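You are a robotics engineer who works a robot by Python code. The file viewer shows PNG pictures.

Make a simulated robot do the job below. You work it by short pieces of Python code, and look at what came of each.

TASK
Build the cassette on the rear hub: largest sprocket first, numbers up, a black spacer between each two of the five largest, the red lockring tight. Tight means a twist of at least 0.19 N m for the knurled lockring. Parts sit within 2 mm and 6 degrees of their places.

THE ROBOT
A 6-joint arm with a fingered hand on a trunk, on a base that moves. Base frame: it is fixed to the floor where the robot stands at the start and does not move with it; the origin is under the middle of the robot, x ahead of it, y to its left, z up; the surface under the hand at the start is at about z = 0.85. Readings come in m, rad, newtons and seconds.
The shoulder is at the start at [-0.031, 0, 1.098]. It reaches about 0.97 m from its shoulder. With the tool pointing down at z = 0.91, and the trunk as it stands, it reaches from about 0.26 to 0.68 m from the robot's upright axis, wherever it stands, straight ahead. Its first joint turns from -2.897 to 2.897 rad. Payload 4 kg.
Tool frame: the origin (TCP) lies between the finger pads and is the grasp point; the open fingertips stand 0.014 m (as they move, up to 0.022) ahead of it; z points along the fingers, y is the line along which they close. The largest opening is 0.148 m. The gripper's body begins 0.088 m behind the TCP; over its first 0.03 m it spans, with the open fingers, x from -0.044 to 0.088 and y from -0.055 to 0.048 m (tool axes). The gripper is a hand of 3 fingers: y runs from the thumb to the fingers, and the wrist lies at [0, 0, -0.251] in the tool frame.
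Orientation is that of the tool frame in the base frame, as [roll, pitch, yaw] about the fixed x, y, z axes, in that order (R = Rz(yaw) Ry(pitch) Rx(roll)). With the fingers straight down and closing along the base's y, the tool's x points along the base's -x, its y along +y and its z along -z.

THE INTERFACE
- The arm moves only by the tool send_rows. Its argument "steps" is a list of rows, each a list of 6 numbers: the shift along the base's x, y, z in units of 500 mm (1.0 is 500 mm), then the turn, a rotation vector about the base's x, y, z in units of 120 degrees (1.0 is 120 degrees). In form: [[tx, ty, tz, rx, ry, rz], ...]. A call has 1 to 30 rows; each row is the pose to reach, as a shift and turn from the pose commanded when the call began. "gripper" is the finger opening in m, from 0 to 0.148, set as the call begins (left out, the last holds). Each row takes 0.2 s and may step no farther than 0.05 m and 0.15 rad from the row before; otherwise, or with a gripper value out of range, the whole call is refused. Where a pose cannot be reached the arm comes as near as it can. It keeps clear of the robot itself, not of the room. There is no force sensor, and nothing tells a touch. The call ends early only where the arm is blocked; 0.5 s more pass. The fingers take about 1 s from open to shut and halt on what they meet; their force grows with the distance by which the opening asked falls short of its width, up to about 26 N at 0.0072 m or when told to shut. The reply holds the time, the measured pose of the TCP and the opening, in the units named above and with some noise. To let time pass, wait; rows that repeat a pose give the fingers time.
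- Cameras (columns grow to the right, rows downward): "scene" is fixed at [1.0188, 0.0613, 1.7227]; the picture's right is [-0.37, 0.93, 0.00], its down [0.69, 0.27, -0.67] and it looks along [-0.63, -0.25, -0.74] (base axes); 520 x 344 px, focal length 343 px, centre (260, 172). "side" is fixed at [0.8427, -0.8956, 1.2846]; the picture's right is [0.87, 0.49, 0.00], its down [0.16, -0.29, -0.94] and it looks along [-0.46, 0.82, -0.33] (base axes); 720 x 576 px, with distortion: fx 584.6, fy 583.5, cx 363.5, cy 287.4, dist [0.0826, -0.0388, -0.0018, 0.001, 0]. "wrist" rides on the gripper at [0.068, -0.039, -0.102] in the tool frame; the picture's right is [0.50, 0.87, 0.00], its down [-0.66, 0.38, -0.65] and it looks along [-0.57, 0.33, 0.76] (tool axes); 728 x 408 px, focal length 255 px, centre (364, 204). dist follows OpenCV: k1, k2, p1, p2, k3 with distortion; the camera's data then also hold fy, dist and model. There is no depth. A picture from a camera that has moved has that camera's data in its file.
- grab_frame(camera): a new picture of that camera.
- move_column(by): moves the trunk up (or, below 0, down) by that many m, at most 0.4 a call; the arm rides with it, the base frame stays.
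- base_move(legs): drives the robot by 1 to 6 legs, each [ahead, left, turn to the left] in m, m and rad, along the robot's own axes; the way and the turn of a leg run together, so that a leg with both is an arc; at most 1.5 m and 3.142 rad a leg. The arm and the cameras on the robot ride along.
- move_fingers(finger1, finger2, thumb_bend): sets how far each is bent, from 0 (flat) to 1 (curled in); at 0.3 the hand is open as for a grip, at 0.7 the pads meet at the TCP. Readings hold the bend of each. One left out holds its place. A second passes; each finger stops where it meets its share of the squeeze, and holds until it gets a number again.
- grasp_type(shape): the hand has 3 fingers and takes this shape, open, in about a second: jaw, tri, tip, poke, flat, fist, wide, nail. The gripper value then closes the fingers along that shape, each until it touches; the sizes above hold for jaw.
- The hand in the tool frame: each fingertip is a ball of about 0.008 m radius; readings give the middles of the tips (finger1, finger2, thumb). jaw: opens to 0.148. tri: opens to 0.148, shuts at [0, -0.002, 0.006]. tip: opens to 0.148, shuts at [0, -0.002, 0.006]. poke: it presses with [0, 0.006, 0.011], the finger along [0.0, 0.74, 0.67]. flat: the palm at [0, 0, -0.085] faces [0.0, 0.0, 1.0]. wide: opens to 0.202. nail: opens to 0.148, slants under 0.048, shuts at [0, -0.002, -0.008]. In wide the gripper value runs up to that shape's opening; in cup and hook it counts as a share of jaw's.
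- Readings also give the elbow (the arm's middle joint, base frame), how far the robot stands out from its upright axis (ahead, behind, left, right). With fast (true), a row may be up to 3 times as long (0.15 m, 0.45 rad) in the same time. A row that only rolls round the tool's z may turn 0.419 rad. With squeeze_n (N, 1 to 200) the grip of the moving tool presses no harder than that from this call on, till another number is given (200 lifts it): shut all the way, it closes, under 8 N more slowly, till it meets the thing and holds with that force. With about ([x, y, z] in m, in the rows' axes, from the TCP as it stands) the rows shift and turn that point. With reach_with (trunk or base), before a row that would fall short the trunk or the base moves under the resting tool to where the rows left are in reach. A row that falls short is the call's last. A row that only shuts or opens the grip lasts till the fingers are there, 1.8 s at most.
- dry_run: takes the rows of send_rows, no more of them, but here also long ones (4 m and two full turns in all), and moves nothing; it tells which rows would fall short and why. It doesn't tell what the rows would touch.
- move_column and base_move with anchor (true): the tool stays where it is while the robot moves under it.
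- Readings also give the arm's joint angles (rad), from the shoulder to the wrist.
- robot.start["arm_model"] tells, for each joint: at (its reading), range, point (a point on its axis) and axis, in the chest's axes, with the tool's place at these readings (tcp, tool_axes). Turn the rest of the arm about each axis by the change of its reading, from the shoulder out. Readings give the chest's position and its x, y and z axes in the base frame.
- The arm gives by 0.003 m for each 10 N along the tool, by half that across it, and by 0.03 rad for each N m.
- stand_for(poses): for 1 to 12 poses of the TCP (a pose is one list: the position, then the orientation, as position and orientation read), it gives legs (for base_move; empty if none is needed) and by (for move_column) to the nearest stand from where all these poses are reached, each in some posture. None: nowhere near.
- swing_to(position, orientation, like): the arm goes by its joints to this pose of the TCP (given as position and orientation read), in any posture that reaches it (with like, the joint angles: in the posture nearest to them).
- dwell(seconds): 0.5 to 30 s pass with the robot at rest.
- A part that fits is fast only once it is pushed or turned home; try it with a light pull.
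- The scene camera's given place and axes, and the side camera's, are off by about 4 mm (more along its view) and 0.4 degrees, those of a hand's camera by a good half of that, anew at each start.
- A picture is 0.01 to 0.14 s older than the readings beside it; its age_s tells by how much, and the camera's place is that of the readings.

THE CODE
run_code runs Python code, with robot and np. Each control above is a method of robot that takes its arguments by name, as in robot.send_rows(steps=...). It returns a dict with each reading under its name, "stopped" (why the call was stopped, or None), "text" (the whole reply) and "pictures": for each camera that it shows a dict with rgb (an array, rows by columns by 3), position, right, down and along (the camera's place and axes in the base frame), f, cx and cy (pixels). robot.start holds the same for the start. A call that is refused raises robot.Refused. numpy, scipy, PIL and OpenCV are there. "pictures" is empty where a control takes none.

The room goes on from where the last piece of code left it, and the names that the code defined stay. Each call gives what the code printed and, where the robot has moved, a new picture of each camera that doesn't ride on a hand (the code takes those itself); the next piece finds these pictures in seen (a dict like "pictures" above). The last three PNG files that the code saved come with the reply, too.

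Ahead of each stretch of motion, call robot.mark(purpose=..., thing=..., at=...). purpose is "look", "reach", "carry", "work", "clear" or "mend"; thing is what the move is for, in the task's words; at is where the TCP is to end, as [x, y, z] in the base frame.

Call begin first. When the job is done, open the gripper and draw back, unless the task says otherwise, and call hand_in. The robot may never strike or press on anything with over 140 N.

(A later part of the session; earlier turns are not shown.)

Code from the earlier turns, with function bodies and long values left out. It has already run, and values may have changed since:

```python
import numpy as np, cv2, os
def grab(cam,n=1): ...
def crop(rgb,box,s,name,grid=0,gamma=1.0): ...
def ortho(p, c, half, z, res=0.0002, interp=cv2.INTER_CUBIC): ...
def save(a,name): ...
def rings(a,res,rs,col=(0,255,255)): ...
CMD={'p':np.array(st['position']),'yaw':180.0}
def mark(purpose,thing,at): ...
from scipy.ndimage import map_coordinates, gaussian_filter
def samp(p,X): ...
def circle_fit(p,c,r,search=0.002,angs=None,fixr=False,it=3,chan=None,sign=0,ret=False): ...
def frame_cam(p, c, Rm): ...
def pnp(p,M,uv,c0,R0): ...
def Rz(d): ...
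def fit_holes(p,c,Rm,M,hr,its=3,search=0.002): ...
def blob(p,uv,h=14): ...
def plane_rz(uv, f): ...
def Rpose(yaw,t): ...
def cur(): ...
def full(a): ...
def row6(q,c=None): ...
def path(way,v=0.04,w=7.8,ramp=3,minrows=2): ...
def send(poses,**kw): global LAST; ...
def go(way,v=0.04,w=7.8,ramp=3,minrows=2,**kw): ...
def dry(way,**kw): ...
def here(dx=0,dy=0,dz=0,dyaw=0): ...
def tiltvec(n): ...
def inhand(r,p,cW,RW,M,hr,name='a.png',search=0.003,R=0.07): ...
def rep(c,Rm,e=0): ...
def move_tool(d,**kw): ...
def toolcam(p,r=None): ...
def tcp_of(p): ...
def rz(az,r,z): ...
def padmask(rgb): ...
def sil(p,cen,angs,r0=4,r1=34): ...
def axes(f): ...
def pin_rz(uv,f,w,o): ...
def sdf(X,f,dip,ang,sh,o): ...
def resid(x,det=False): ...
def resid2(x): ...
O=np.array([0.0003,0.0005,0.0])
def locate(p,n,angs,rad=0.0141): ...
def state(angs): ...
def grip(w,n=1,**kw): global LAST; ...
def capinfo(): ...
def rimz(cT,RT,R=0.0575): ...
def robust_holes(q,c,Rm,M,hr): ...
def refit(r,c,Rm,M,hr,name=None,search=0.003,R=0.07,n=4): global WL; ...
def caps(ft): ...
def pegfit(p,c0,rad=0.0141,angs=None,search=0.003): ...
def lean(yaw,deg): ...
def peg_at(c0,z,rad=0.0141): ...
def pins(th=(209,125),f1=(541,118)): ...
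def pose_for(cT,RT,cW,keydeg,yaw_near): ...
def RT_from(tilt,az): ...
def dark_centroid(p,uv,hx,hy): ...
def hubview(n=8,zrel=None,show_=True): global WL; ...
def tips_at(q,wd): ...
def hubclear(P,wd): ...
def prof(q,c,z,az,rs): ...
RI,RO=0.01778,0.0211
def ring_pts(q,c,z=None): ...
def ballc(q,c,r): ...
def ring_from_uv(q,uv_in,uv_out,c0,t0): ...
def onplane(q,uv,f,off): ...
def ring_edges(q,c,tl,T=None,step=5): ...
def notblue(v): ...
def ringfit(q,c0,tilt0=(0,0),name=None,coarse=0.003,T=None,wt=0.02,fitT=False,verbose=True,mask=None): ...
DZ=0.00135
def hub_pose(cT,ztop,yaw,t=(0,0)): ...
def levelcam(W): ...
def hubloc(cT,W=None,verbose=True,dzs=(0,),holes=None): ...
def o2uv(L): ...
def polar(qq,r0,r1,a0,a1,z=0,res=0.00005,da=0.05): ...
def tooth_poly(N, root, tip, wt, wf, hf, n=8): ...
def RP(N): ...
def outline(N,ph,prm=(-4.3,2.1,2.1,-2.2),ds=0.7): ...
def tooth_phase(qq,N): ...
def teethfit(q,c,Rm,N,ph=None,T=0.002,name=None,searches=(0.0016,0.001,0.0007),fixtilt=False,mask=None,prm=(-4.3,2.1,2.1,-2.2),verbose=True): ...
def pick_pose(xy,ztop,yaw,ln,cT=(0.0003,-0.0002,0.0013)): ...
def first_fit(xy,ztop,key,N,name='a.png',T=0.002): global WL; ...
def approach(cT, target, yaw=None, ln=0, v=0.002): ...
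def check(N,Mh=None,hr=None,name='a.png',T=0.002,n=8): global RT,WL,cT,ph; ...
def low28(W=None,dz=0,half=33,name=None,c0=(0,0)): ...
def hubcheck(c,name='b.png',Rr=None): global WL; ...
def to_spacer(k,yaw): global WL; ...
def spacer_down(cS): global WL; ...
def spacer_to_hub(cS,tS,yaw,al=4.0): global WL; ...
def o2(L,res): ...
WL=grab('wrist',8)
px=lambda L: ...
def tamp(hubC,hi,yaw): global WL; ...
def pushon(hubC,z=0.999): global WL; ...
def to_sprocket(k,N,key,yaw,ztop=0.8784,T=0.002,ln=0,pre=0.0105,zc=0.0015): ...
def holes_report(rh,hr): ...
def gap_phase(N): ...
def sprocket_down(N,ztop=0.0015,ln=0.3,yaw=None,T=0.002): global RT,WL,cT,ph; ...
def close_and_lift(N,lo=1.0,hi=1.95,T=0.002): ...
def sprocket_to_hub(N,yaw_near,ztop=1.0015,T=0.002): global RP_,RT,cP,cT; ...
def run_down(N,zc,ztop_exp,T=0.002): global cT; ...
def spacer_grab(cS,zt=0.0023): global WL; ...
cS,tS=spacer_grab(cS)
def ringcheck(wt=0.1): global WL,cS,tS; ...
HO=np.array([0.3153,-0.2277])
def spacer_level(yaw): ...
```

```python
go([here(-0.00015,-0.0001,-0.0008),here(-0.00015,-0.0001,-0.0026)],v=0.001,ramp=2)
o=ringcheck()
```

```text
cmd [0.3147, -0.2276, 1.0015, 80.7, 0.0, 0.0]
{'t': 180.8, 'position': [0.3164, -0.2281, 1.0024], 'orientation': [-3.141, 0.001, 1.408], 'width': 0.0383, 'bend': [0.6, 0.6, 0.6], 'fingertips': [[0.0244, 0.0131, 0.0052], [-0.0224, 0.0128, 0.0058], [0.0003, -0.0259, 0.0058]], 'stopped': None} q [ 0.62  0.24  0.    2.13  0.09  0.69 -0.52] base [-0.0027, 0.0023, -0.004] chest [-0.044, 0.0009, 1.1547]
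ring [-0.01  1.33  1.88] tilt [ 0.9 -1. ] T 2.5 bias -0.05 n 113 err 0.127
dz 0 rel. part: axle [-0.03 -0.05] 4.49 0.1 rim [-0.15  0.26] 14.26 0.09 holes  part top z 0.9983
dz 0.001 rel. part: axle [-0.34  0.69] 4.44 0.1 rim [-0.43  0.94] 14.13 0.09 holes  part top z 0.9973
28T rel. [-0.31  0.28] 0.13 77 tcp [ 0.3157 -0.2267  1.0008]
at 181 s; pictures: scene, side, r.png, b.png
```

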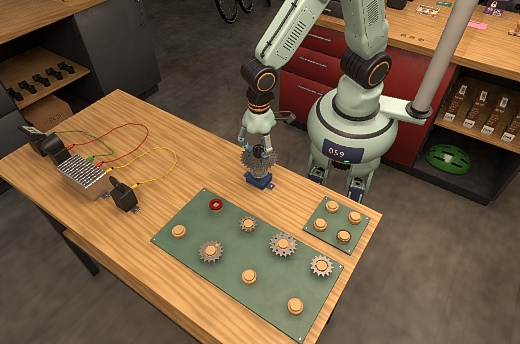

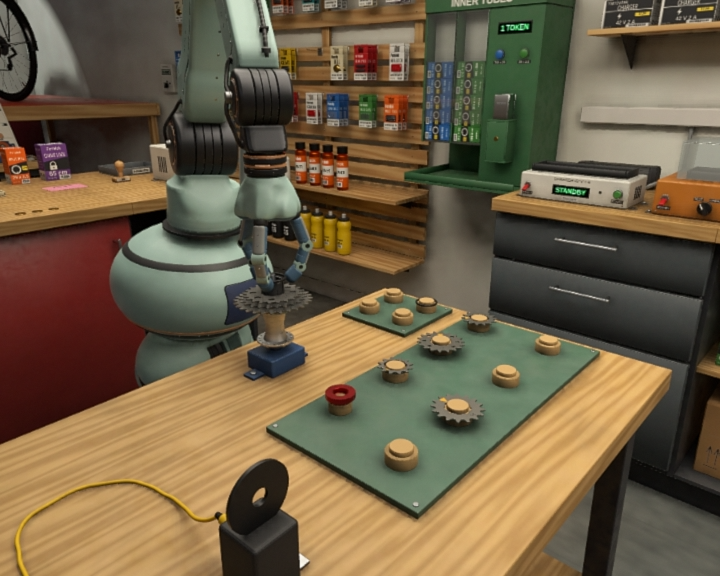

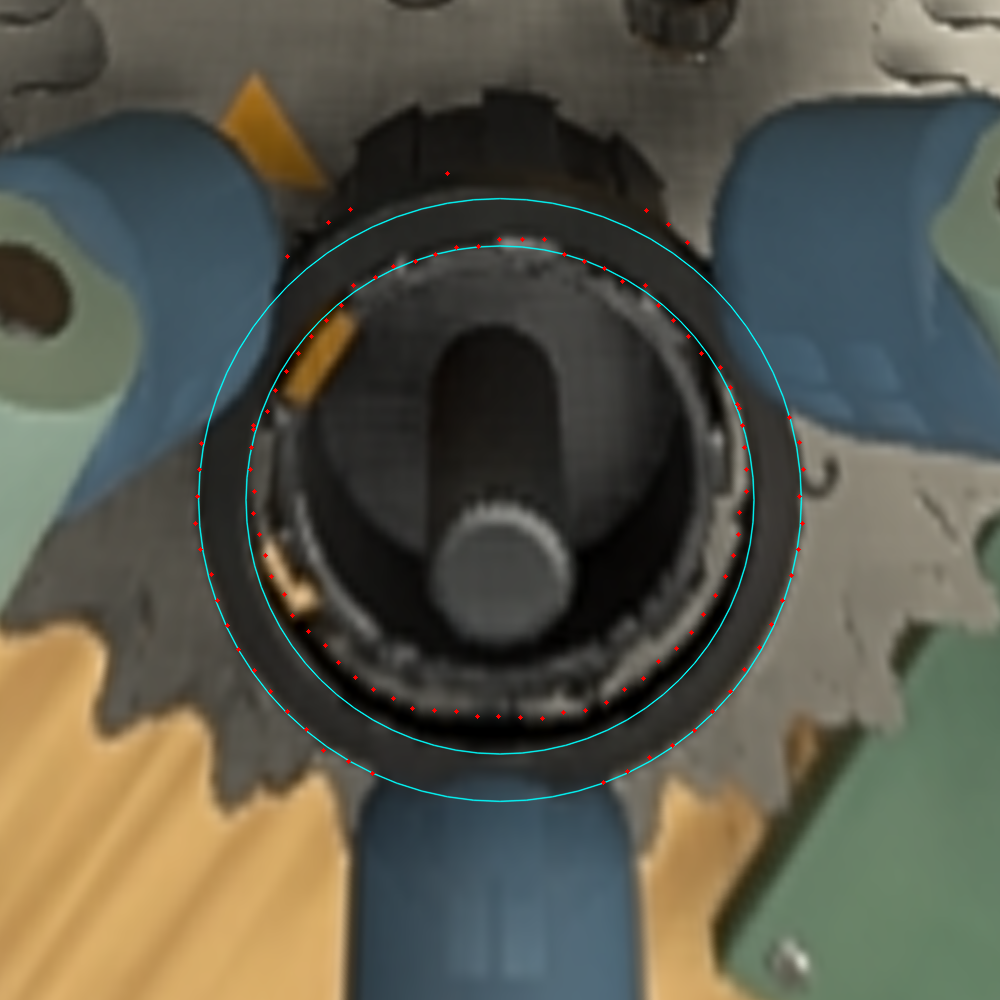

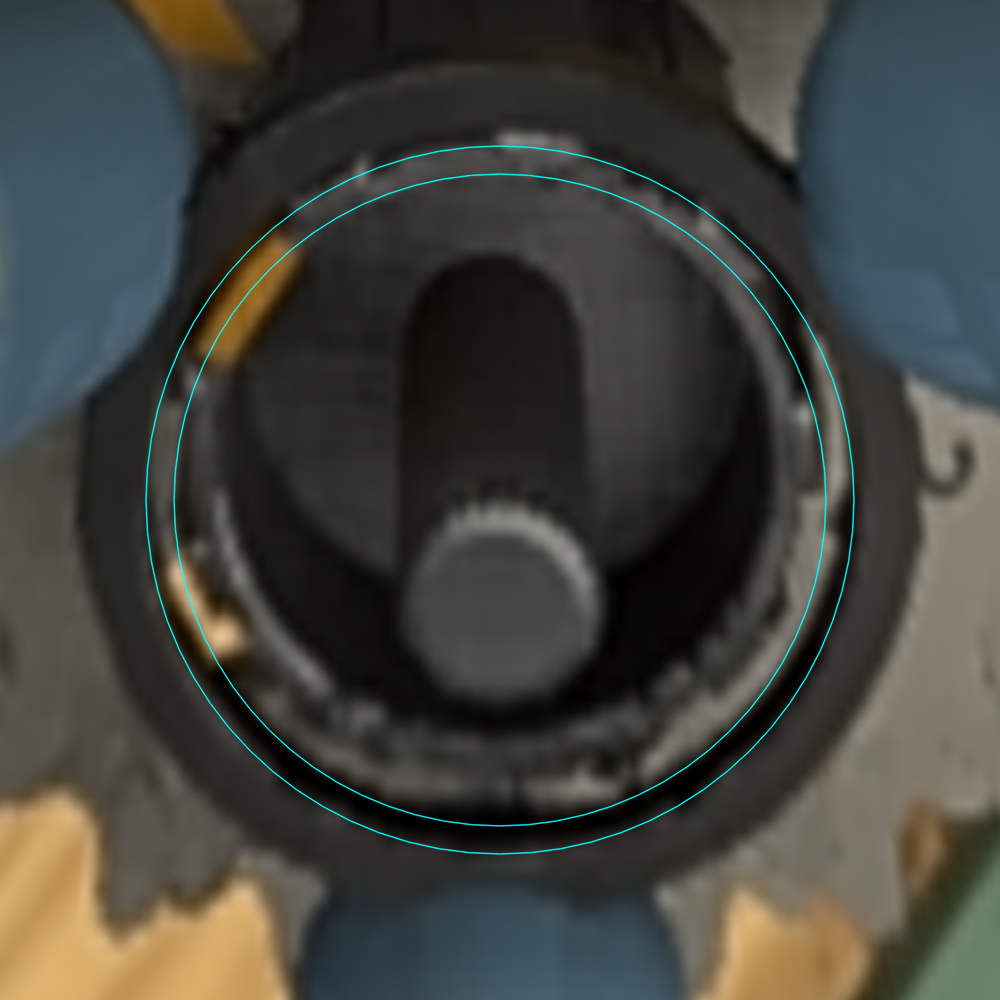

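```python
def ringxy(cref,tref,W=None,name='r.png'):
    # only x,y free; near and far halves weigh the same
    W=WL if W is None else W; q=toolcam(W); c=np.array(cref,float); Rr=RT_from(tref,-30)
    for s_ in (0.0011,0.0008):
        qq=frame_cam(q,c,Rr); rs=np.linspace(-s_,s_,41); res_=[]
        for r0,angs,sg in [(RO,np.r_[95:156:4,205:266:4],1),(RO,np.r_[-32:33:4],-1),(RI,np.r_[-40:41:4],0)]:
            a=np.radians(angs); X=np.stack([np.cos(a)[:,None]*(r0+rs),np.sin(a)[:,None]*(r0+rs),0*a[:,None]*rs],-1)
            v=samp(qq,X).sum(2); G=np.gradient(gaussian_filter(v,(1,2)),axis=1); G=np.abs(G) if sg==0 else G*sg
            w=np.maximum(G-0.7*G.max(1,keepdims=True),0); off=(w*rs).sum(1)/(w.sum(1)+1e-9); res_.append((a,off))
        a,off=res_[0]; L=np.median(off[(a>1.5)&(a<2.05)]); Rr_=np.median(off[(a>4.2)]); far=np.median((off/np.abs(np.cos(a)))[(a>2.3)&(a<4.0)])
        n1=np.median(res_[1][1]); n2=np.median(res_[2][1])
        d=np.array([(0.5*(n1+n2)-far)/2,(L-Rr_)/2,0]); c=c+Rr@d
    print('ring xy',np.round(c*1000,2),'edges near',round(n1*1000,2),round(n2*1000,2),'far',round(far*1000,2),'sides',round(L*1000,2),round(Rr_*1000,2))
    if name: save(rings(ortho(frame_cam(q,c,Rr),(0,0),0.025,0,0.00005),0.00005,[RI,RO]),name)
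    return c
ringxy([0.00025,0.00115,0.0018],(0,0))
go([here(-0.00035,-0.00005,-0.0008)],v=0.0004,ramp=1)
WL=grab('wrist',10); cS=ringxy([0.00025,0.00115,0.0018],(0,0)); o=hubcheck(cS,name=None)
```

```text
ring xy [0.28 1.07 1.8 ] edges near 0.18 -0.49 far -0.15 sides -0.02 -0.02
cmd [0.3143, -0.2277, 1.0007, 80.7, 0.0, 0.0]
{'t': 181.5, 'position': [0.3162, -0.2291, 1.0006], 'orientation': [-3.141, 0.001, 1.408], 'width': 0.0383, 'bend': [0.6, 0.6, 0.6], 'fingertips': [[0.0244, 0.0131, 0.0052], [-0.0224, 0.0128, 0.0058], [0.0003, -0.0259, 0.0058]], 'stopped': None} q [ 0.62  0.24  0.    2.14  0.09  0.69 -0.52] base [-0.0027, 0.0023, -0.004] chest [-0.044, 0.0009, 1.1547]
ring xy [0.23 1.1  1.8 ] edges near 0.26 -0.5 far -0.19 sides -0.02 -0.02
dz 0 rel. part: axle [ 0.14 -0.47] 4.56 0.11 rim [ 0.07 -0.13] 14.28 0.07 holes  part top z 0.9976
dz 0.001 rel. part: axle [-0.17  0.28] 4.52 0.11 rim [-0.2   0.54] 14.15 0.07 holes  part top z 0.9966
28T rel. [-0.04 -0.03] 0.11 77 tcp [ 0.3146 -0.2272  1.0005]
at 182 s; pictures: scene, side, r.png
```

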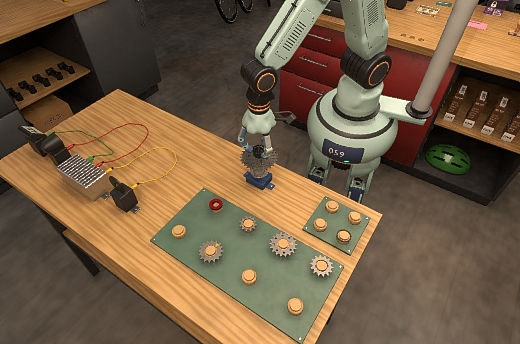

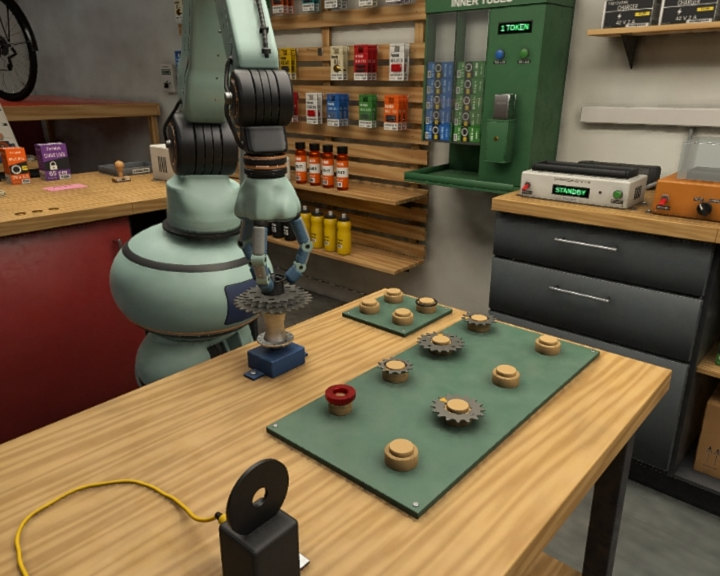

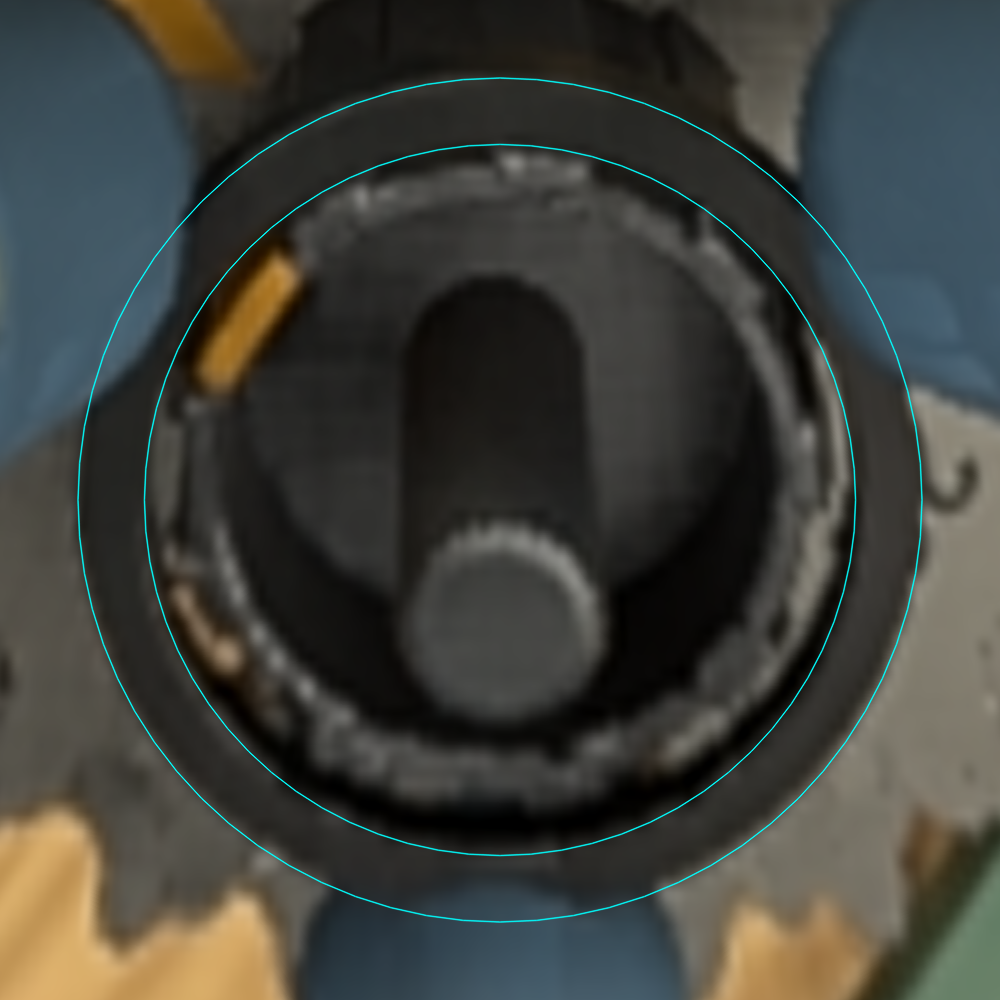

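```python
go([here(-0.00012,0,-0.0003),here(-0.00012,0,-0.002)],v=0.0007,ramp=1)
WL=grab('wrist',10); cS=ringxy(cS,(0,0)); o=hubcheck(cS,name=None)
```

```text
cmd [0.3142, -0.2277, 0.9987, 80.7, 0.0, 0.0]
{'t': 182.3, 'position': [0.317, -0.2283, 1.0], 'orientation': [-3.141, 0.001, 1.408], 'width': 0.0383, 'bend': [0.6, 0.6, 0.6], 'fingertips': [[0.0244, 0.0131, 0.0052], [-0.0232, 0.013, 0.0057], [0.0003, -0.0259, 0.0058]], 'stopped': None} q [ 0.62  0.24  0.    2.14  0.09  0.68 -0.52] base [-0.0027, 0.0023, -0.004] chest [-0.044, 0.0008, 1.1547]
ring xy [-0.28  1.35  1.8 ] edges near 0.57 -0.55 far 0.18 sides 0.06 0.16
dz 0 rel. part: axle [-0.32  0.81] 4.48 0.12 rim [-0.41  1.13] 14.26 0.12 holes  part top z 0.9956
dz 0.001 rel. part: axle [-0.63  1.57] 4.44 0.12 rim [-0.69  1.82] 14.12 0.12 holes  part top z 0.9946
28T rel. [-0.42  0.9 ] 0.13 77 tcp [ 0.3174 -0.227   0.9989]
at 182 s; pictures: scene, side, r.png
```

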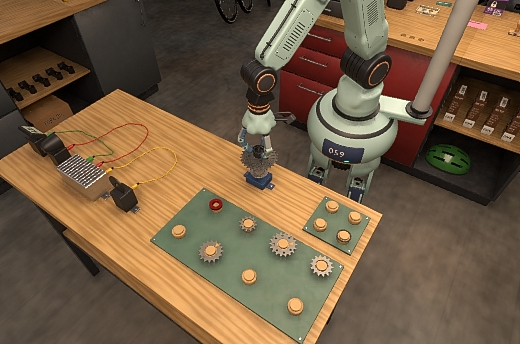

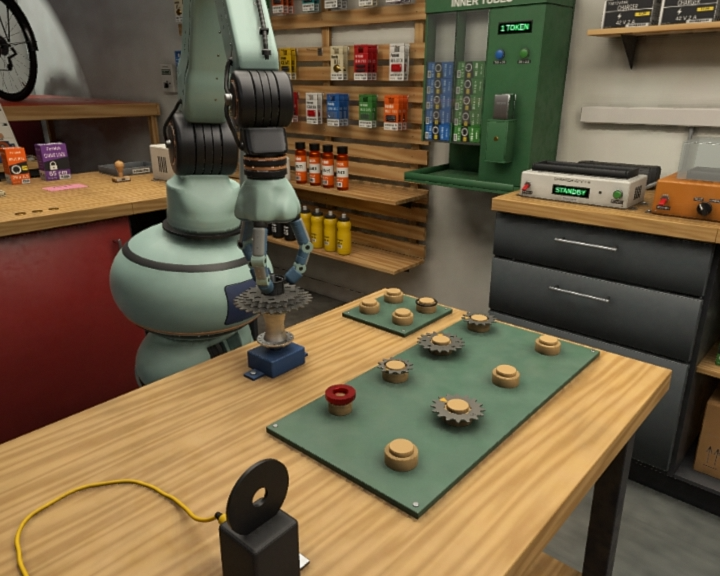

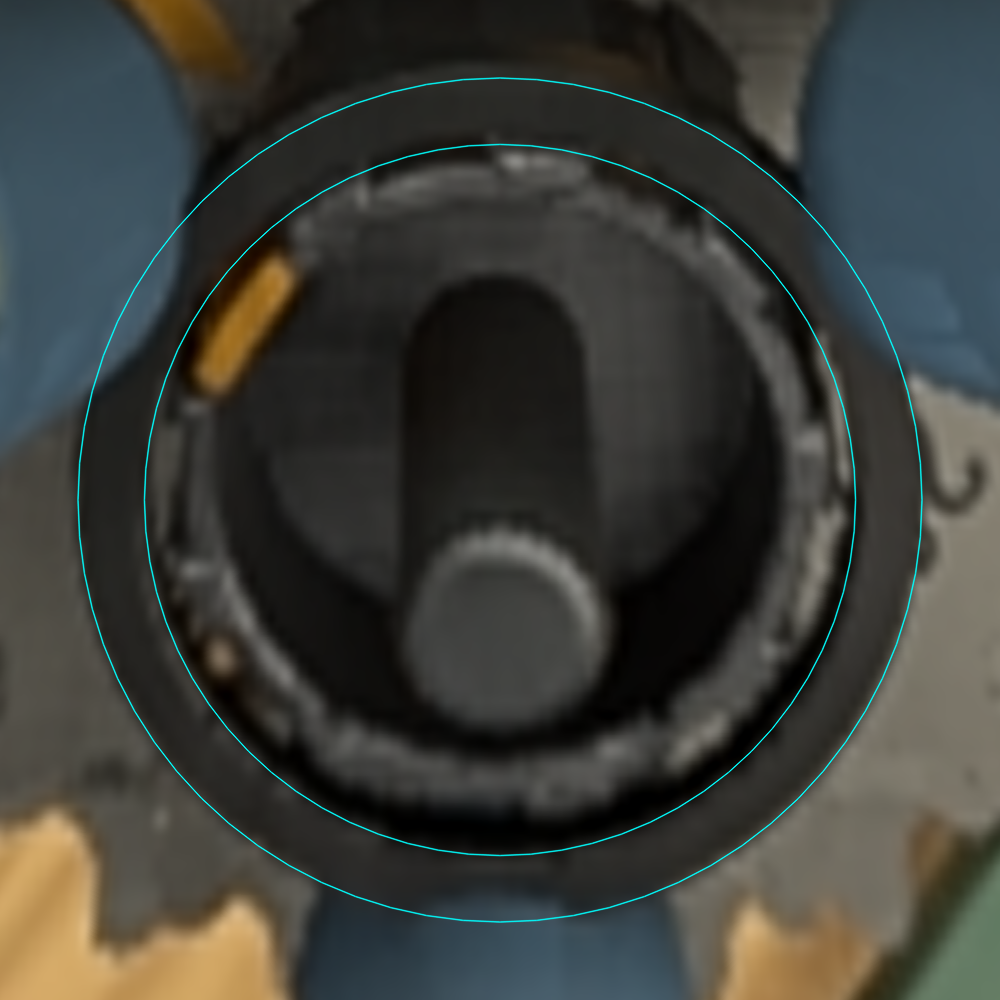

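```python
RI,RO=0.01768,0.0210
q=toolcam(WL)
for z in (0.0012,0.0006,0.0):
    cc=q['position']+(np.array([0.00023,0.0011,0.0018])-q['position'])*(z-q['position'][2])/(0.0018-q['position'][2])
    c=ringxy(cc,(0,0),name=None); Lq,Rm=levelcam(WL); k,e,n=low28(c0=Rm@c); print(z,'28T rel',np.round((k-Rm@c)[:2]*1000,2))
c3,t3=ringfit(q,[0.0004,0.0009,0.0004],(0,0),coarse=0,name='r.png')
crop(WL['rgb'],(315,135,425,235),10,'w.png',10,0.5);
```

```text
ring xy [0.12 1.1  1.2 ] edges near 0.55 -0.55 far 0.15 sides 0.04 0.14
0.0012 28T rel [-0.22  0.42]
ring xy [0.55 0.83 0.6 ] edges near 0.42 -0.62 far 0.04 sides -0.07 0.02
0.0006 28T rel [-0.02 -0.05]
ring xy [1.11 0.47 0.  ] edges near 0.17 -0.12 far -0.02 sides -0.14 -0.09
0.0 28T rel [ 0.24 -0.66]
ring [-0.58  1.41  1.31] tilt [ 1.64 -0.42] T 2.5 bias -0.02 n 107 err 0.158
at 182 s; pictures: r.png, w.png
```

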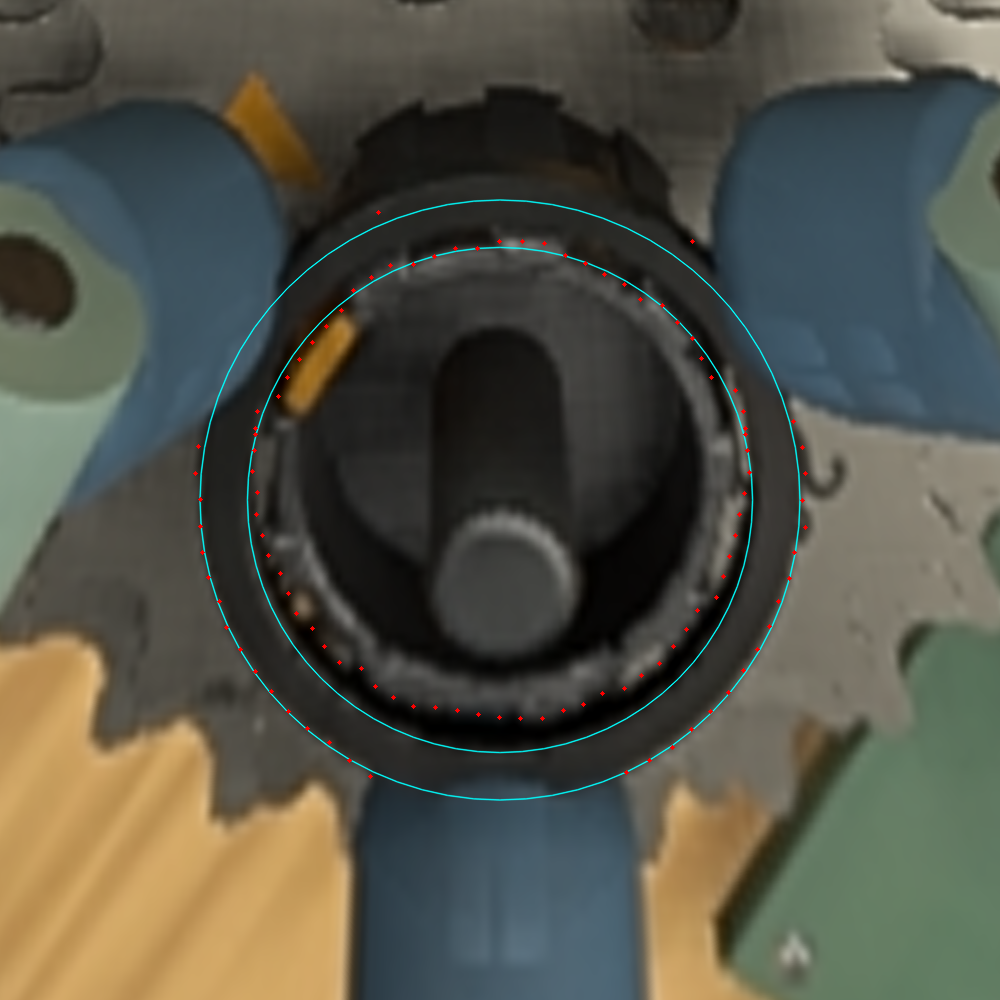

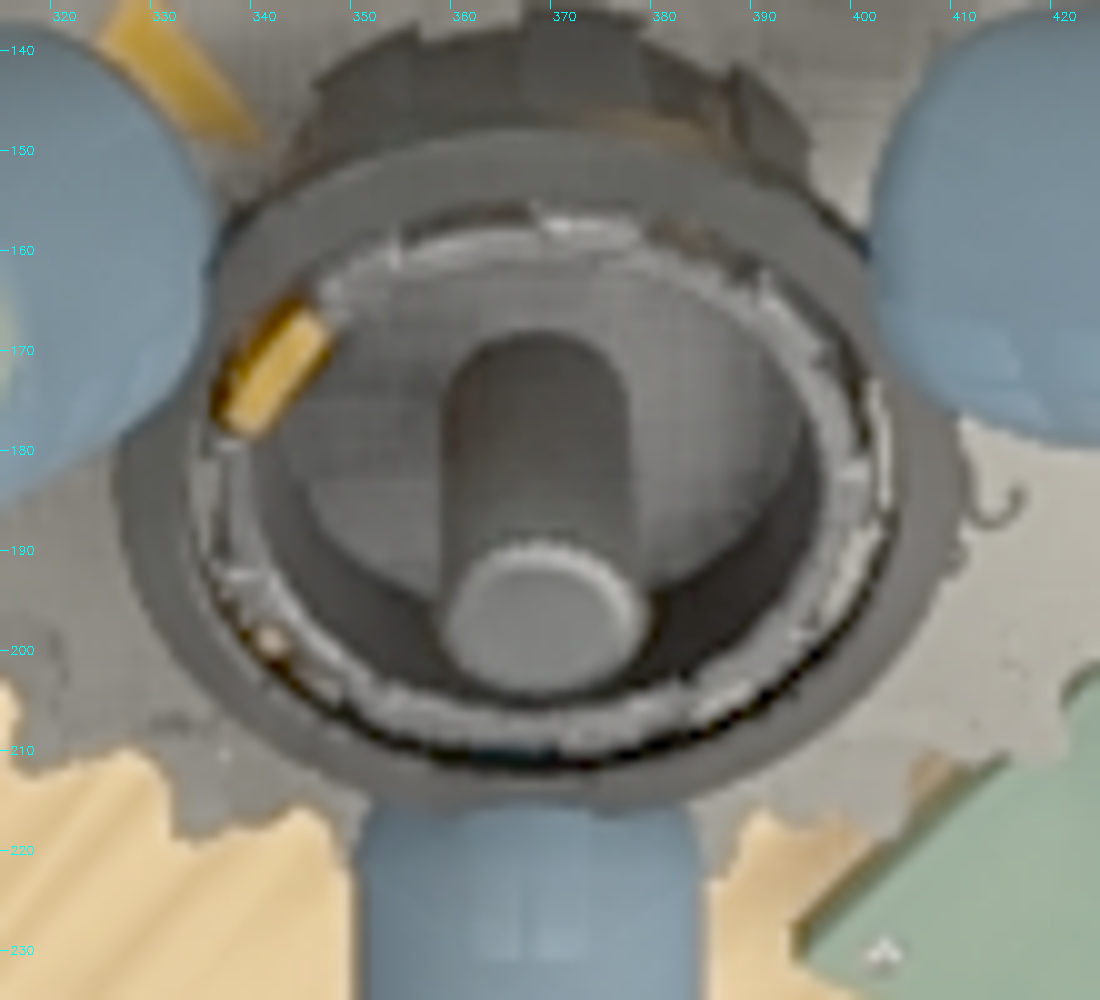

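```python
def ringz(c0,zs=(0.0012,0.0006,0.0,-0.0006)):
    q=toolcam(WL); Lq,Rm=levelcam(WL)
    for z in zs:
        cc=q['position']+(np.array(c0)-q['position'])*(z-q['position'][2])/(c0[2]-q['position'][2])
        c=ringxy(cc,(0,0),name=None); k,e,n=low28(c0=Rm@c); print('    28T rel',np.round((k-Rm@c)[:2]*1000,2))
Wa=WL
go([here(-0.0001,0,-0.0012)],v=0.0006,ramp=1)
WL=grab('wrist',10); ringz([0.0005,0.00085,0.0007],(0.0012,0.0006,0.0))
hubloc(np.array([0.0005,0.00085,0.0007]),dzs=(0,0.001))
a=crop(WL['rgb'],(315,135,425,235),10,'w.png',10,0.5)
d=np.clip(128+4*(WL['rgb'].astype(float)-Wa['rgb']),0,255).astype(np.uint8); crop(d,(315,135,425,235),10,'d.png',10,1);
```

```text
cmd [0.3141, -0.2277, 0.9975, 80.7, 0.0, 0.0]
{'t': 183.4, 'position': [0.3159, -0.227, 0.9978], 'orientation': [-3.14, -0.001, 1.408], 'width': 0.038, 'bend': [0.6, 0.61, 0.6], 'fingertips': [[0.0228, 0.0142, 0.005], [-0.0211, 0.0118, 0.0045], [0.0003, -0.0259, 0.0058]], 'stopped': None} q [ 0.62  0.24  0.    2.14  0.09  0.68 -0.52] base [-0.0027, 0.0023, -0.004] chest [-0.044, 0.0009, 1.1546]
ring xy [-0.69  0.14  1.2 ] edges near 0.13 0.38 far 0.0 sides 0.28 -0.55
    28T rel [1.49 0.8 ]
ring xy [-0.37 -0.04  0.6 ] edges near 0.1 0.37 far -0.04 sides 0.16 -0.6
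    28T rel [1.62 0.46]
ring xy [-0.   -0.22  0.  ] edges near -0.04 0.24 far -0.02 sides 0.07 -0.61
    28T rel [1.73 0.07]
dz 0 rel. part: axle [ 0.92 -1.2 ] 4.57 0.12 rim [ 0.83 -0.83] 14.41 0.11 holes  part top z 0.9955
dz 0.001 rel. part: axle [ 0.59 -0.42] 4.52 0.12 rim [ 0.54 -0.12] 14.27 0.11 holes  part top z 0.9945
at 183 s; pictures: scene, side, w.png, d.png
```

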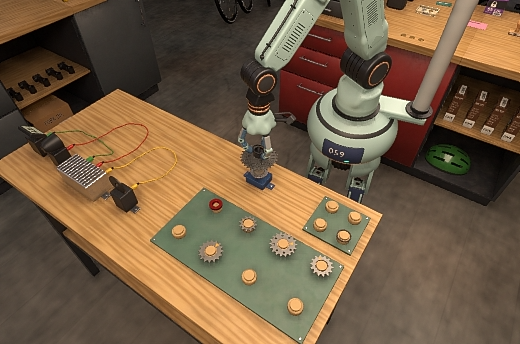

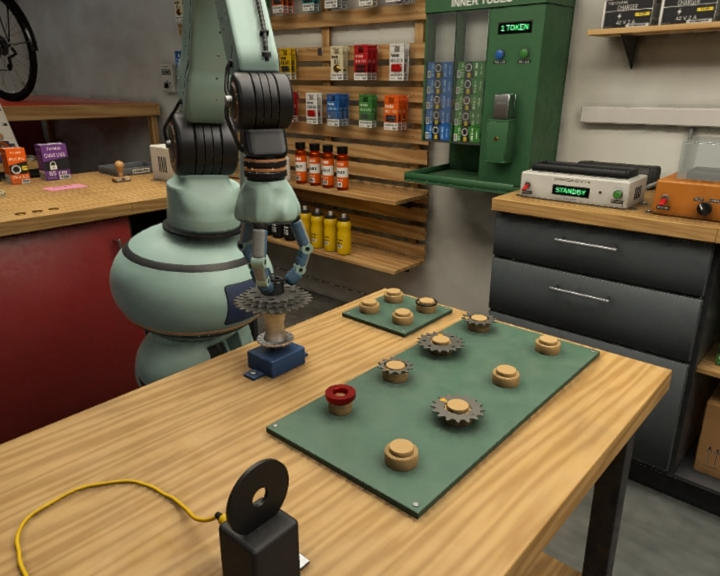

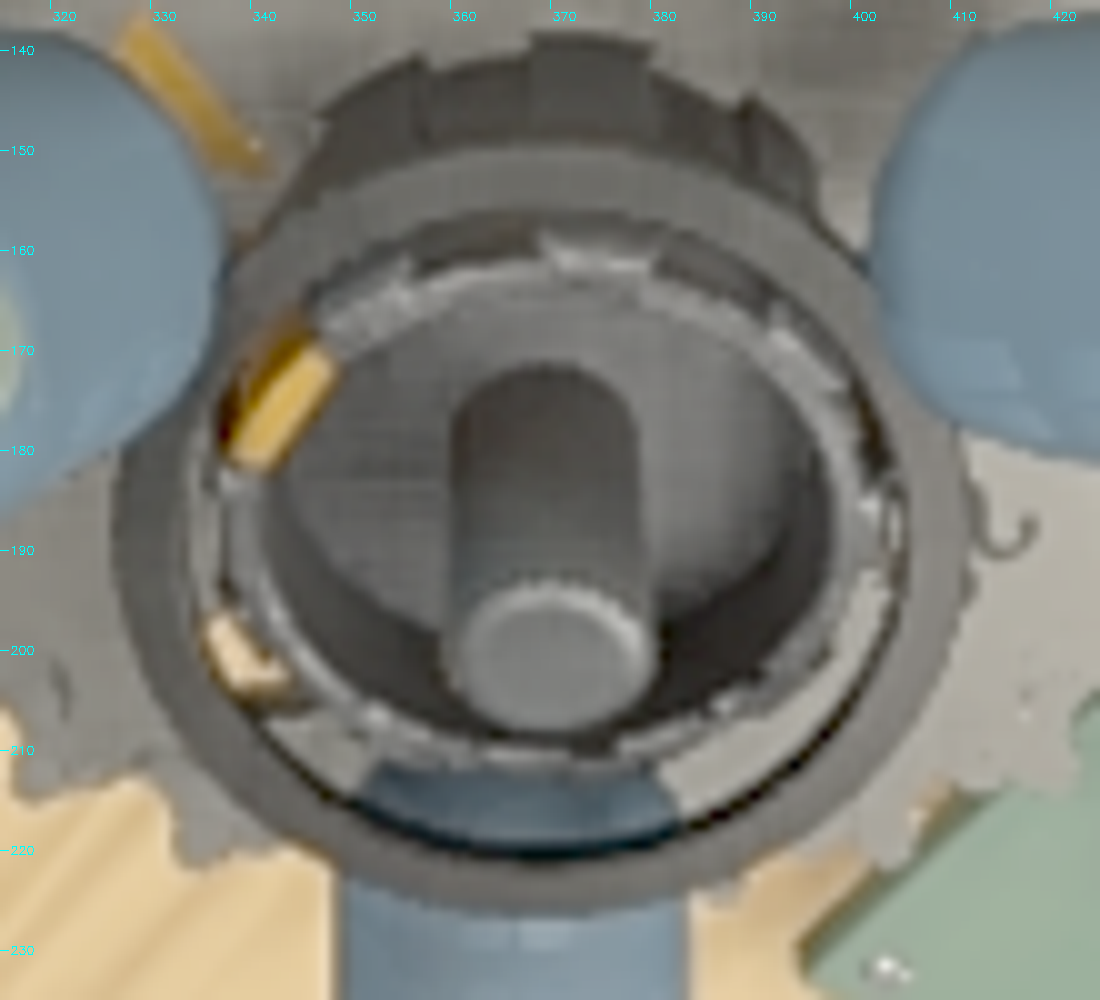

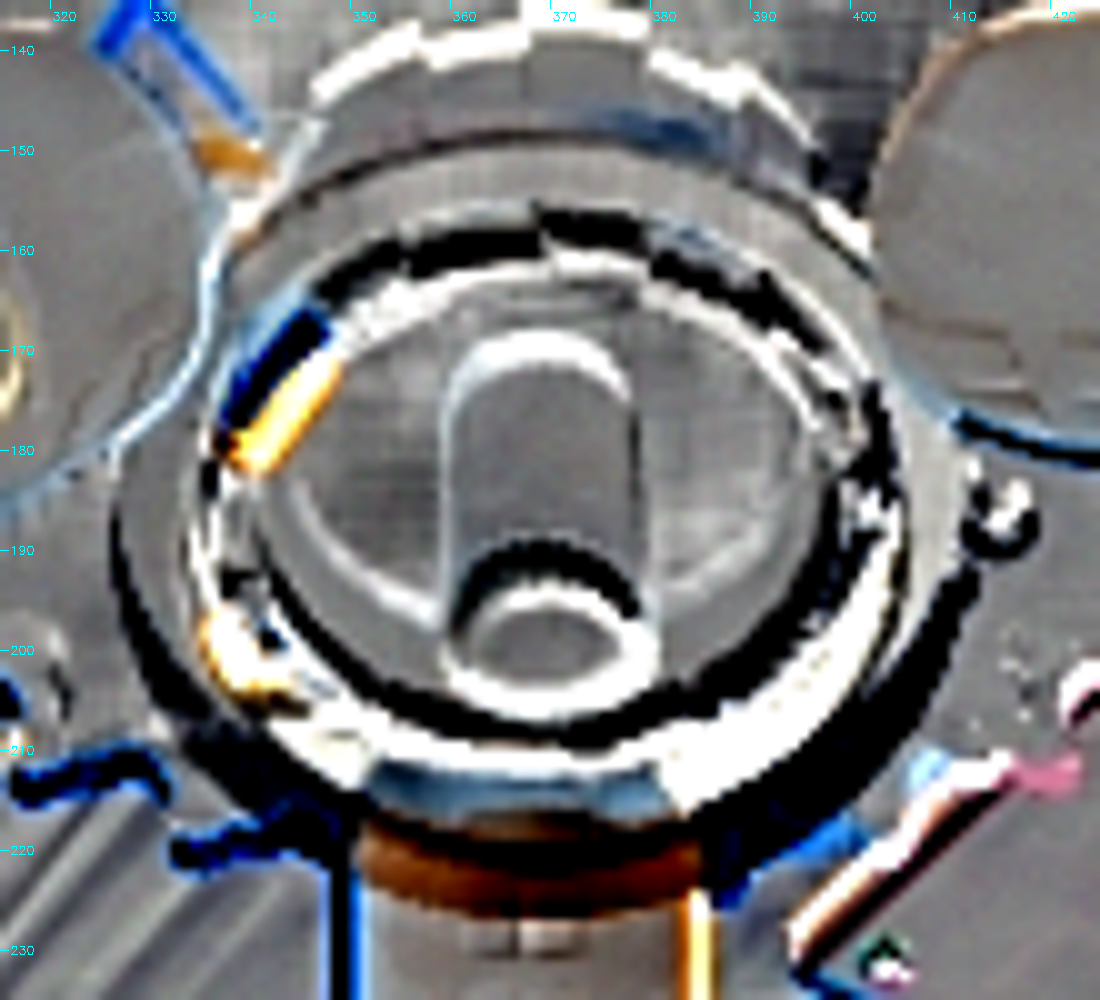

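```python
mark('clear','black spacer',[0.3155,-0.2278,1.018])
grip(0.054,n=2)
WL=grab('wrist',8); crop(WL['rgb'],(290,105,450,245),7,'w.png',10,0.55);
```

```text
{'t': 184.5, 'position': [0.316, -0.2272, 0.9981], 'orientation': [-3.141, 0.001, 1.408], 'width': 0.0536, 'bend': [0.56, 0.56, 0.56], 'fingertips': [[0.0305, 0.0173, 0.0057], [-0.03, 0.0172, 0.0059], [0.0001, -0.0347, 0.006]], 'stopped': None} q [ 0.62  0.24  0.    2.14  0.09  0.68 -0.52] base [-0.0027, 0.0023, -0.004] chest [-0.044, 0.0009, 1.1547]
at 185 s; pictures: scene, side, w.png
```

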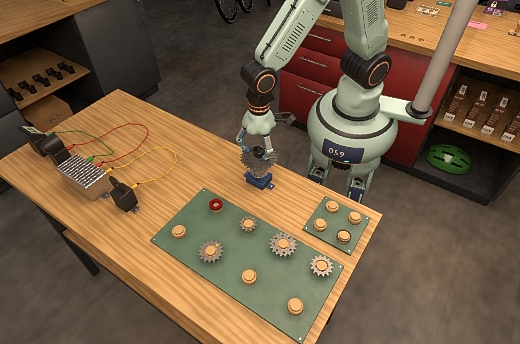

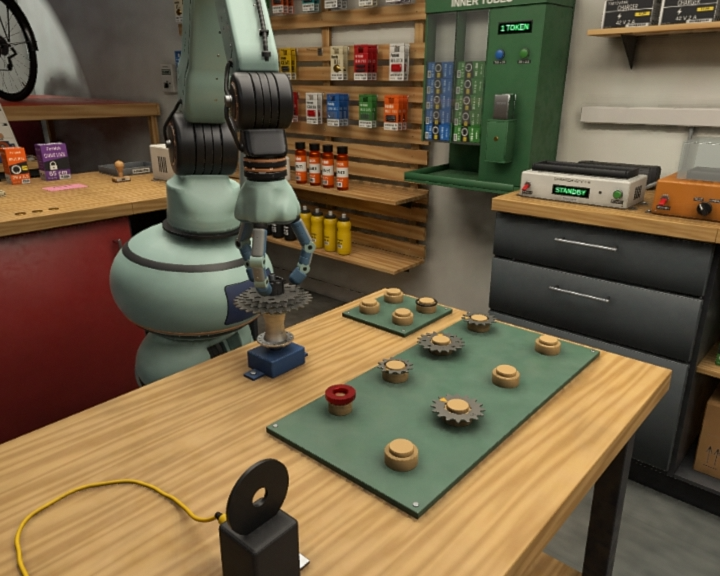

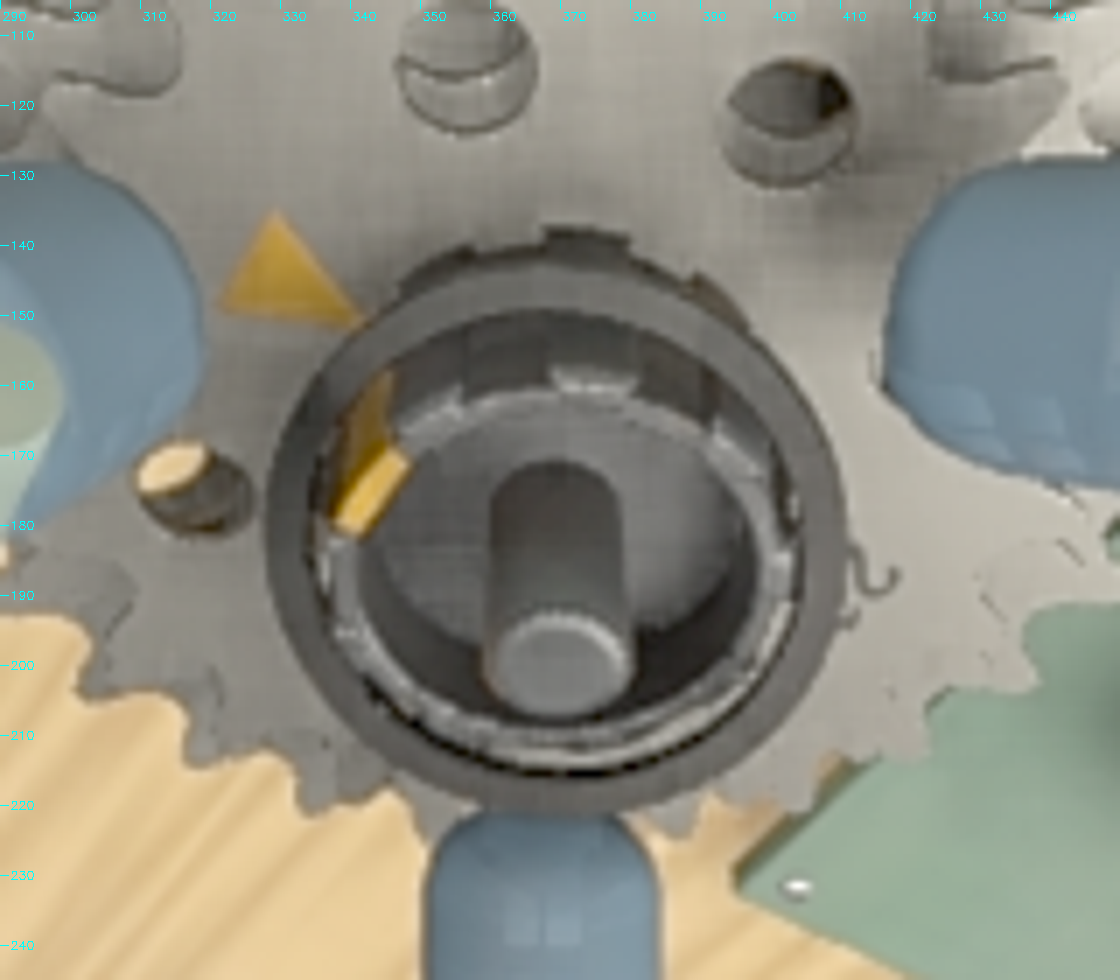

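```python
q=toolcam(WL); px=lambda L:np.array(L)/7+[290,105]
uin=px([(545,309),(440,332),(660,335),(365,390),(740,400)]); uout=px([(540,266),(265,525),(848,530),(300,660),(810,670),(400,772),(700,780),(560,815)])
c3,t3,e=ring_from_uv(q,uin,uout,[0,0,0.002],(-15,9)); print(np.round(c3*1000,2),t3,e)
Lq,Rm=levelcam(WL); n=Rm@RT_from(t3,-30)[:,2]; haz=np.degrees(np.arctan2(-n[1],-n[0])); print('tilt',np.degrees(np.arccos(n[2])),'high side az',haz)
hi=-n[:2]/np.linalg.norm(n[:2]); hubC=np.array([0.3154,-0.2278])
yaw=haz+150; yaw+=360*np.round((CMD['yaw']-yaw)/360); print(yaw)
if abs(yaw-CMD['yaw'])<45: tamp(hubC,hi,yaw)
```

```text
[-0.07  1.07  3.61] [-13.57262765  14.00949155] 0.1332682864154546
tilt 18.740870614495744 high side az -53.72802660918726
96.27197339081275
cmd [0.3151, -0.2274, 1.0175, 96.272, 0.0, 0.0]
{'t': 185.7, 'position': [0.3165, -0.2279, 1.0173], 'orientation': [3.139, 0.003, 1.685], 'width': 0.0537, 'bend': [0.56, 0.55, 0.56], 'fingertips': [[0.0305, 0.0173, 0.0057], [-0.0306, 0.0173, 0.0065], [0.0001, -0.0347, 0.006]], 'stopped': None} q [ 0.62  0.21  0.    2.12  0.09  0.73 -0.8 ] base [-0.0027, 0.0023, -0.004] chest [-0.044, 0.0009, 1.1547]
{'t': 188.4, 'position': [0.3179, -0.2296, 1.0079], 'orientation': [3.139, 0.003, 1.683], 'width': 0.0196, 'bend': [0.64, 0.65, 0.65], 'fingertips': [[0.0164, 0.0089, 0.0068], [-0.015, 0.0087, 0.0061], [-0.0005, -0.018, 0.0063]], 'stopped': None} q [ 0.62  0.23  0.    2.12  0.09  0.71 -0.8 ] base [-0.0027, 0.0023, -0.004] chest [-0.044, 0.001, 1.1547]
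at 188 s; pictures: scene, side, w.png, d.png
```

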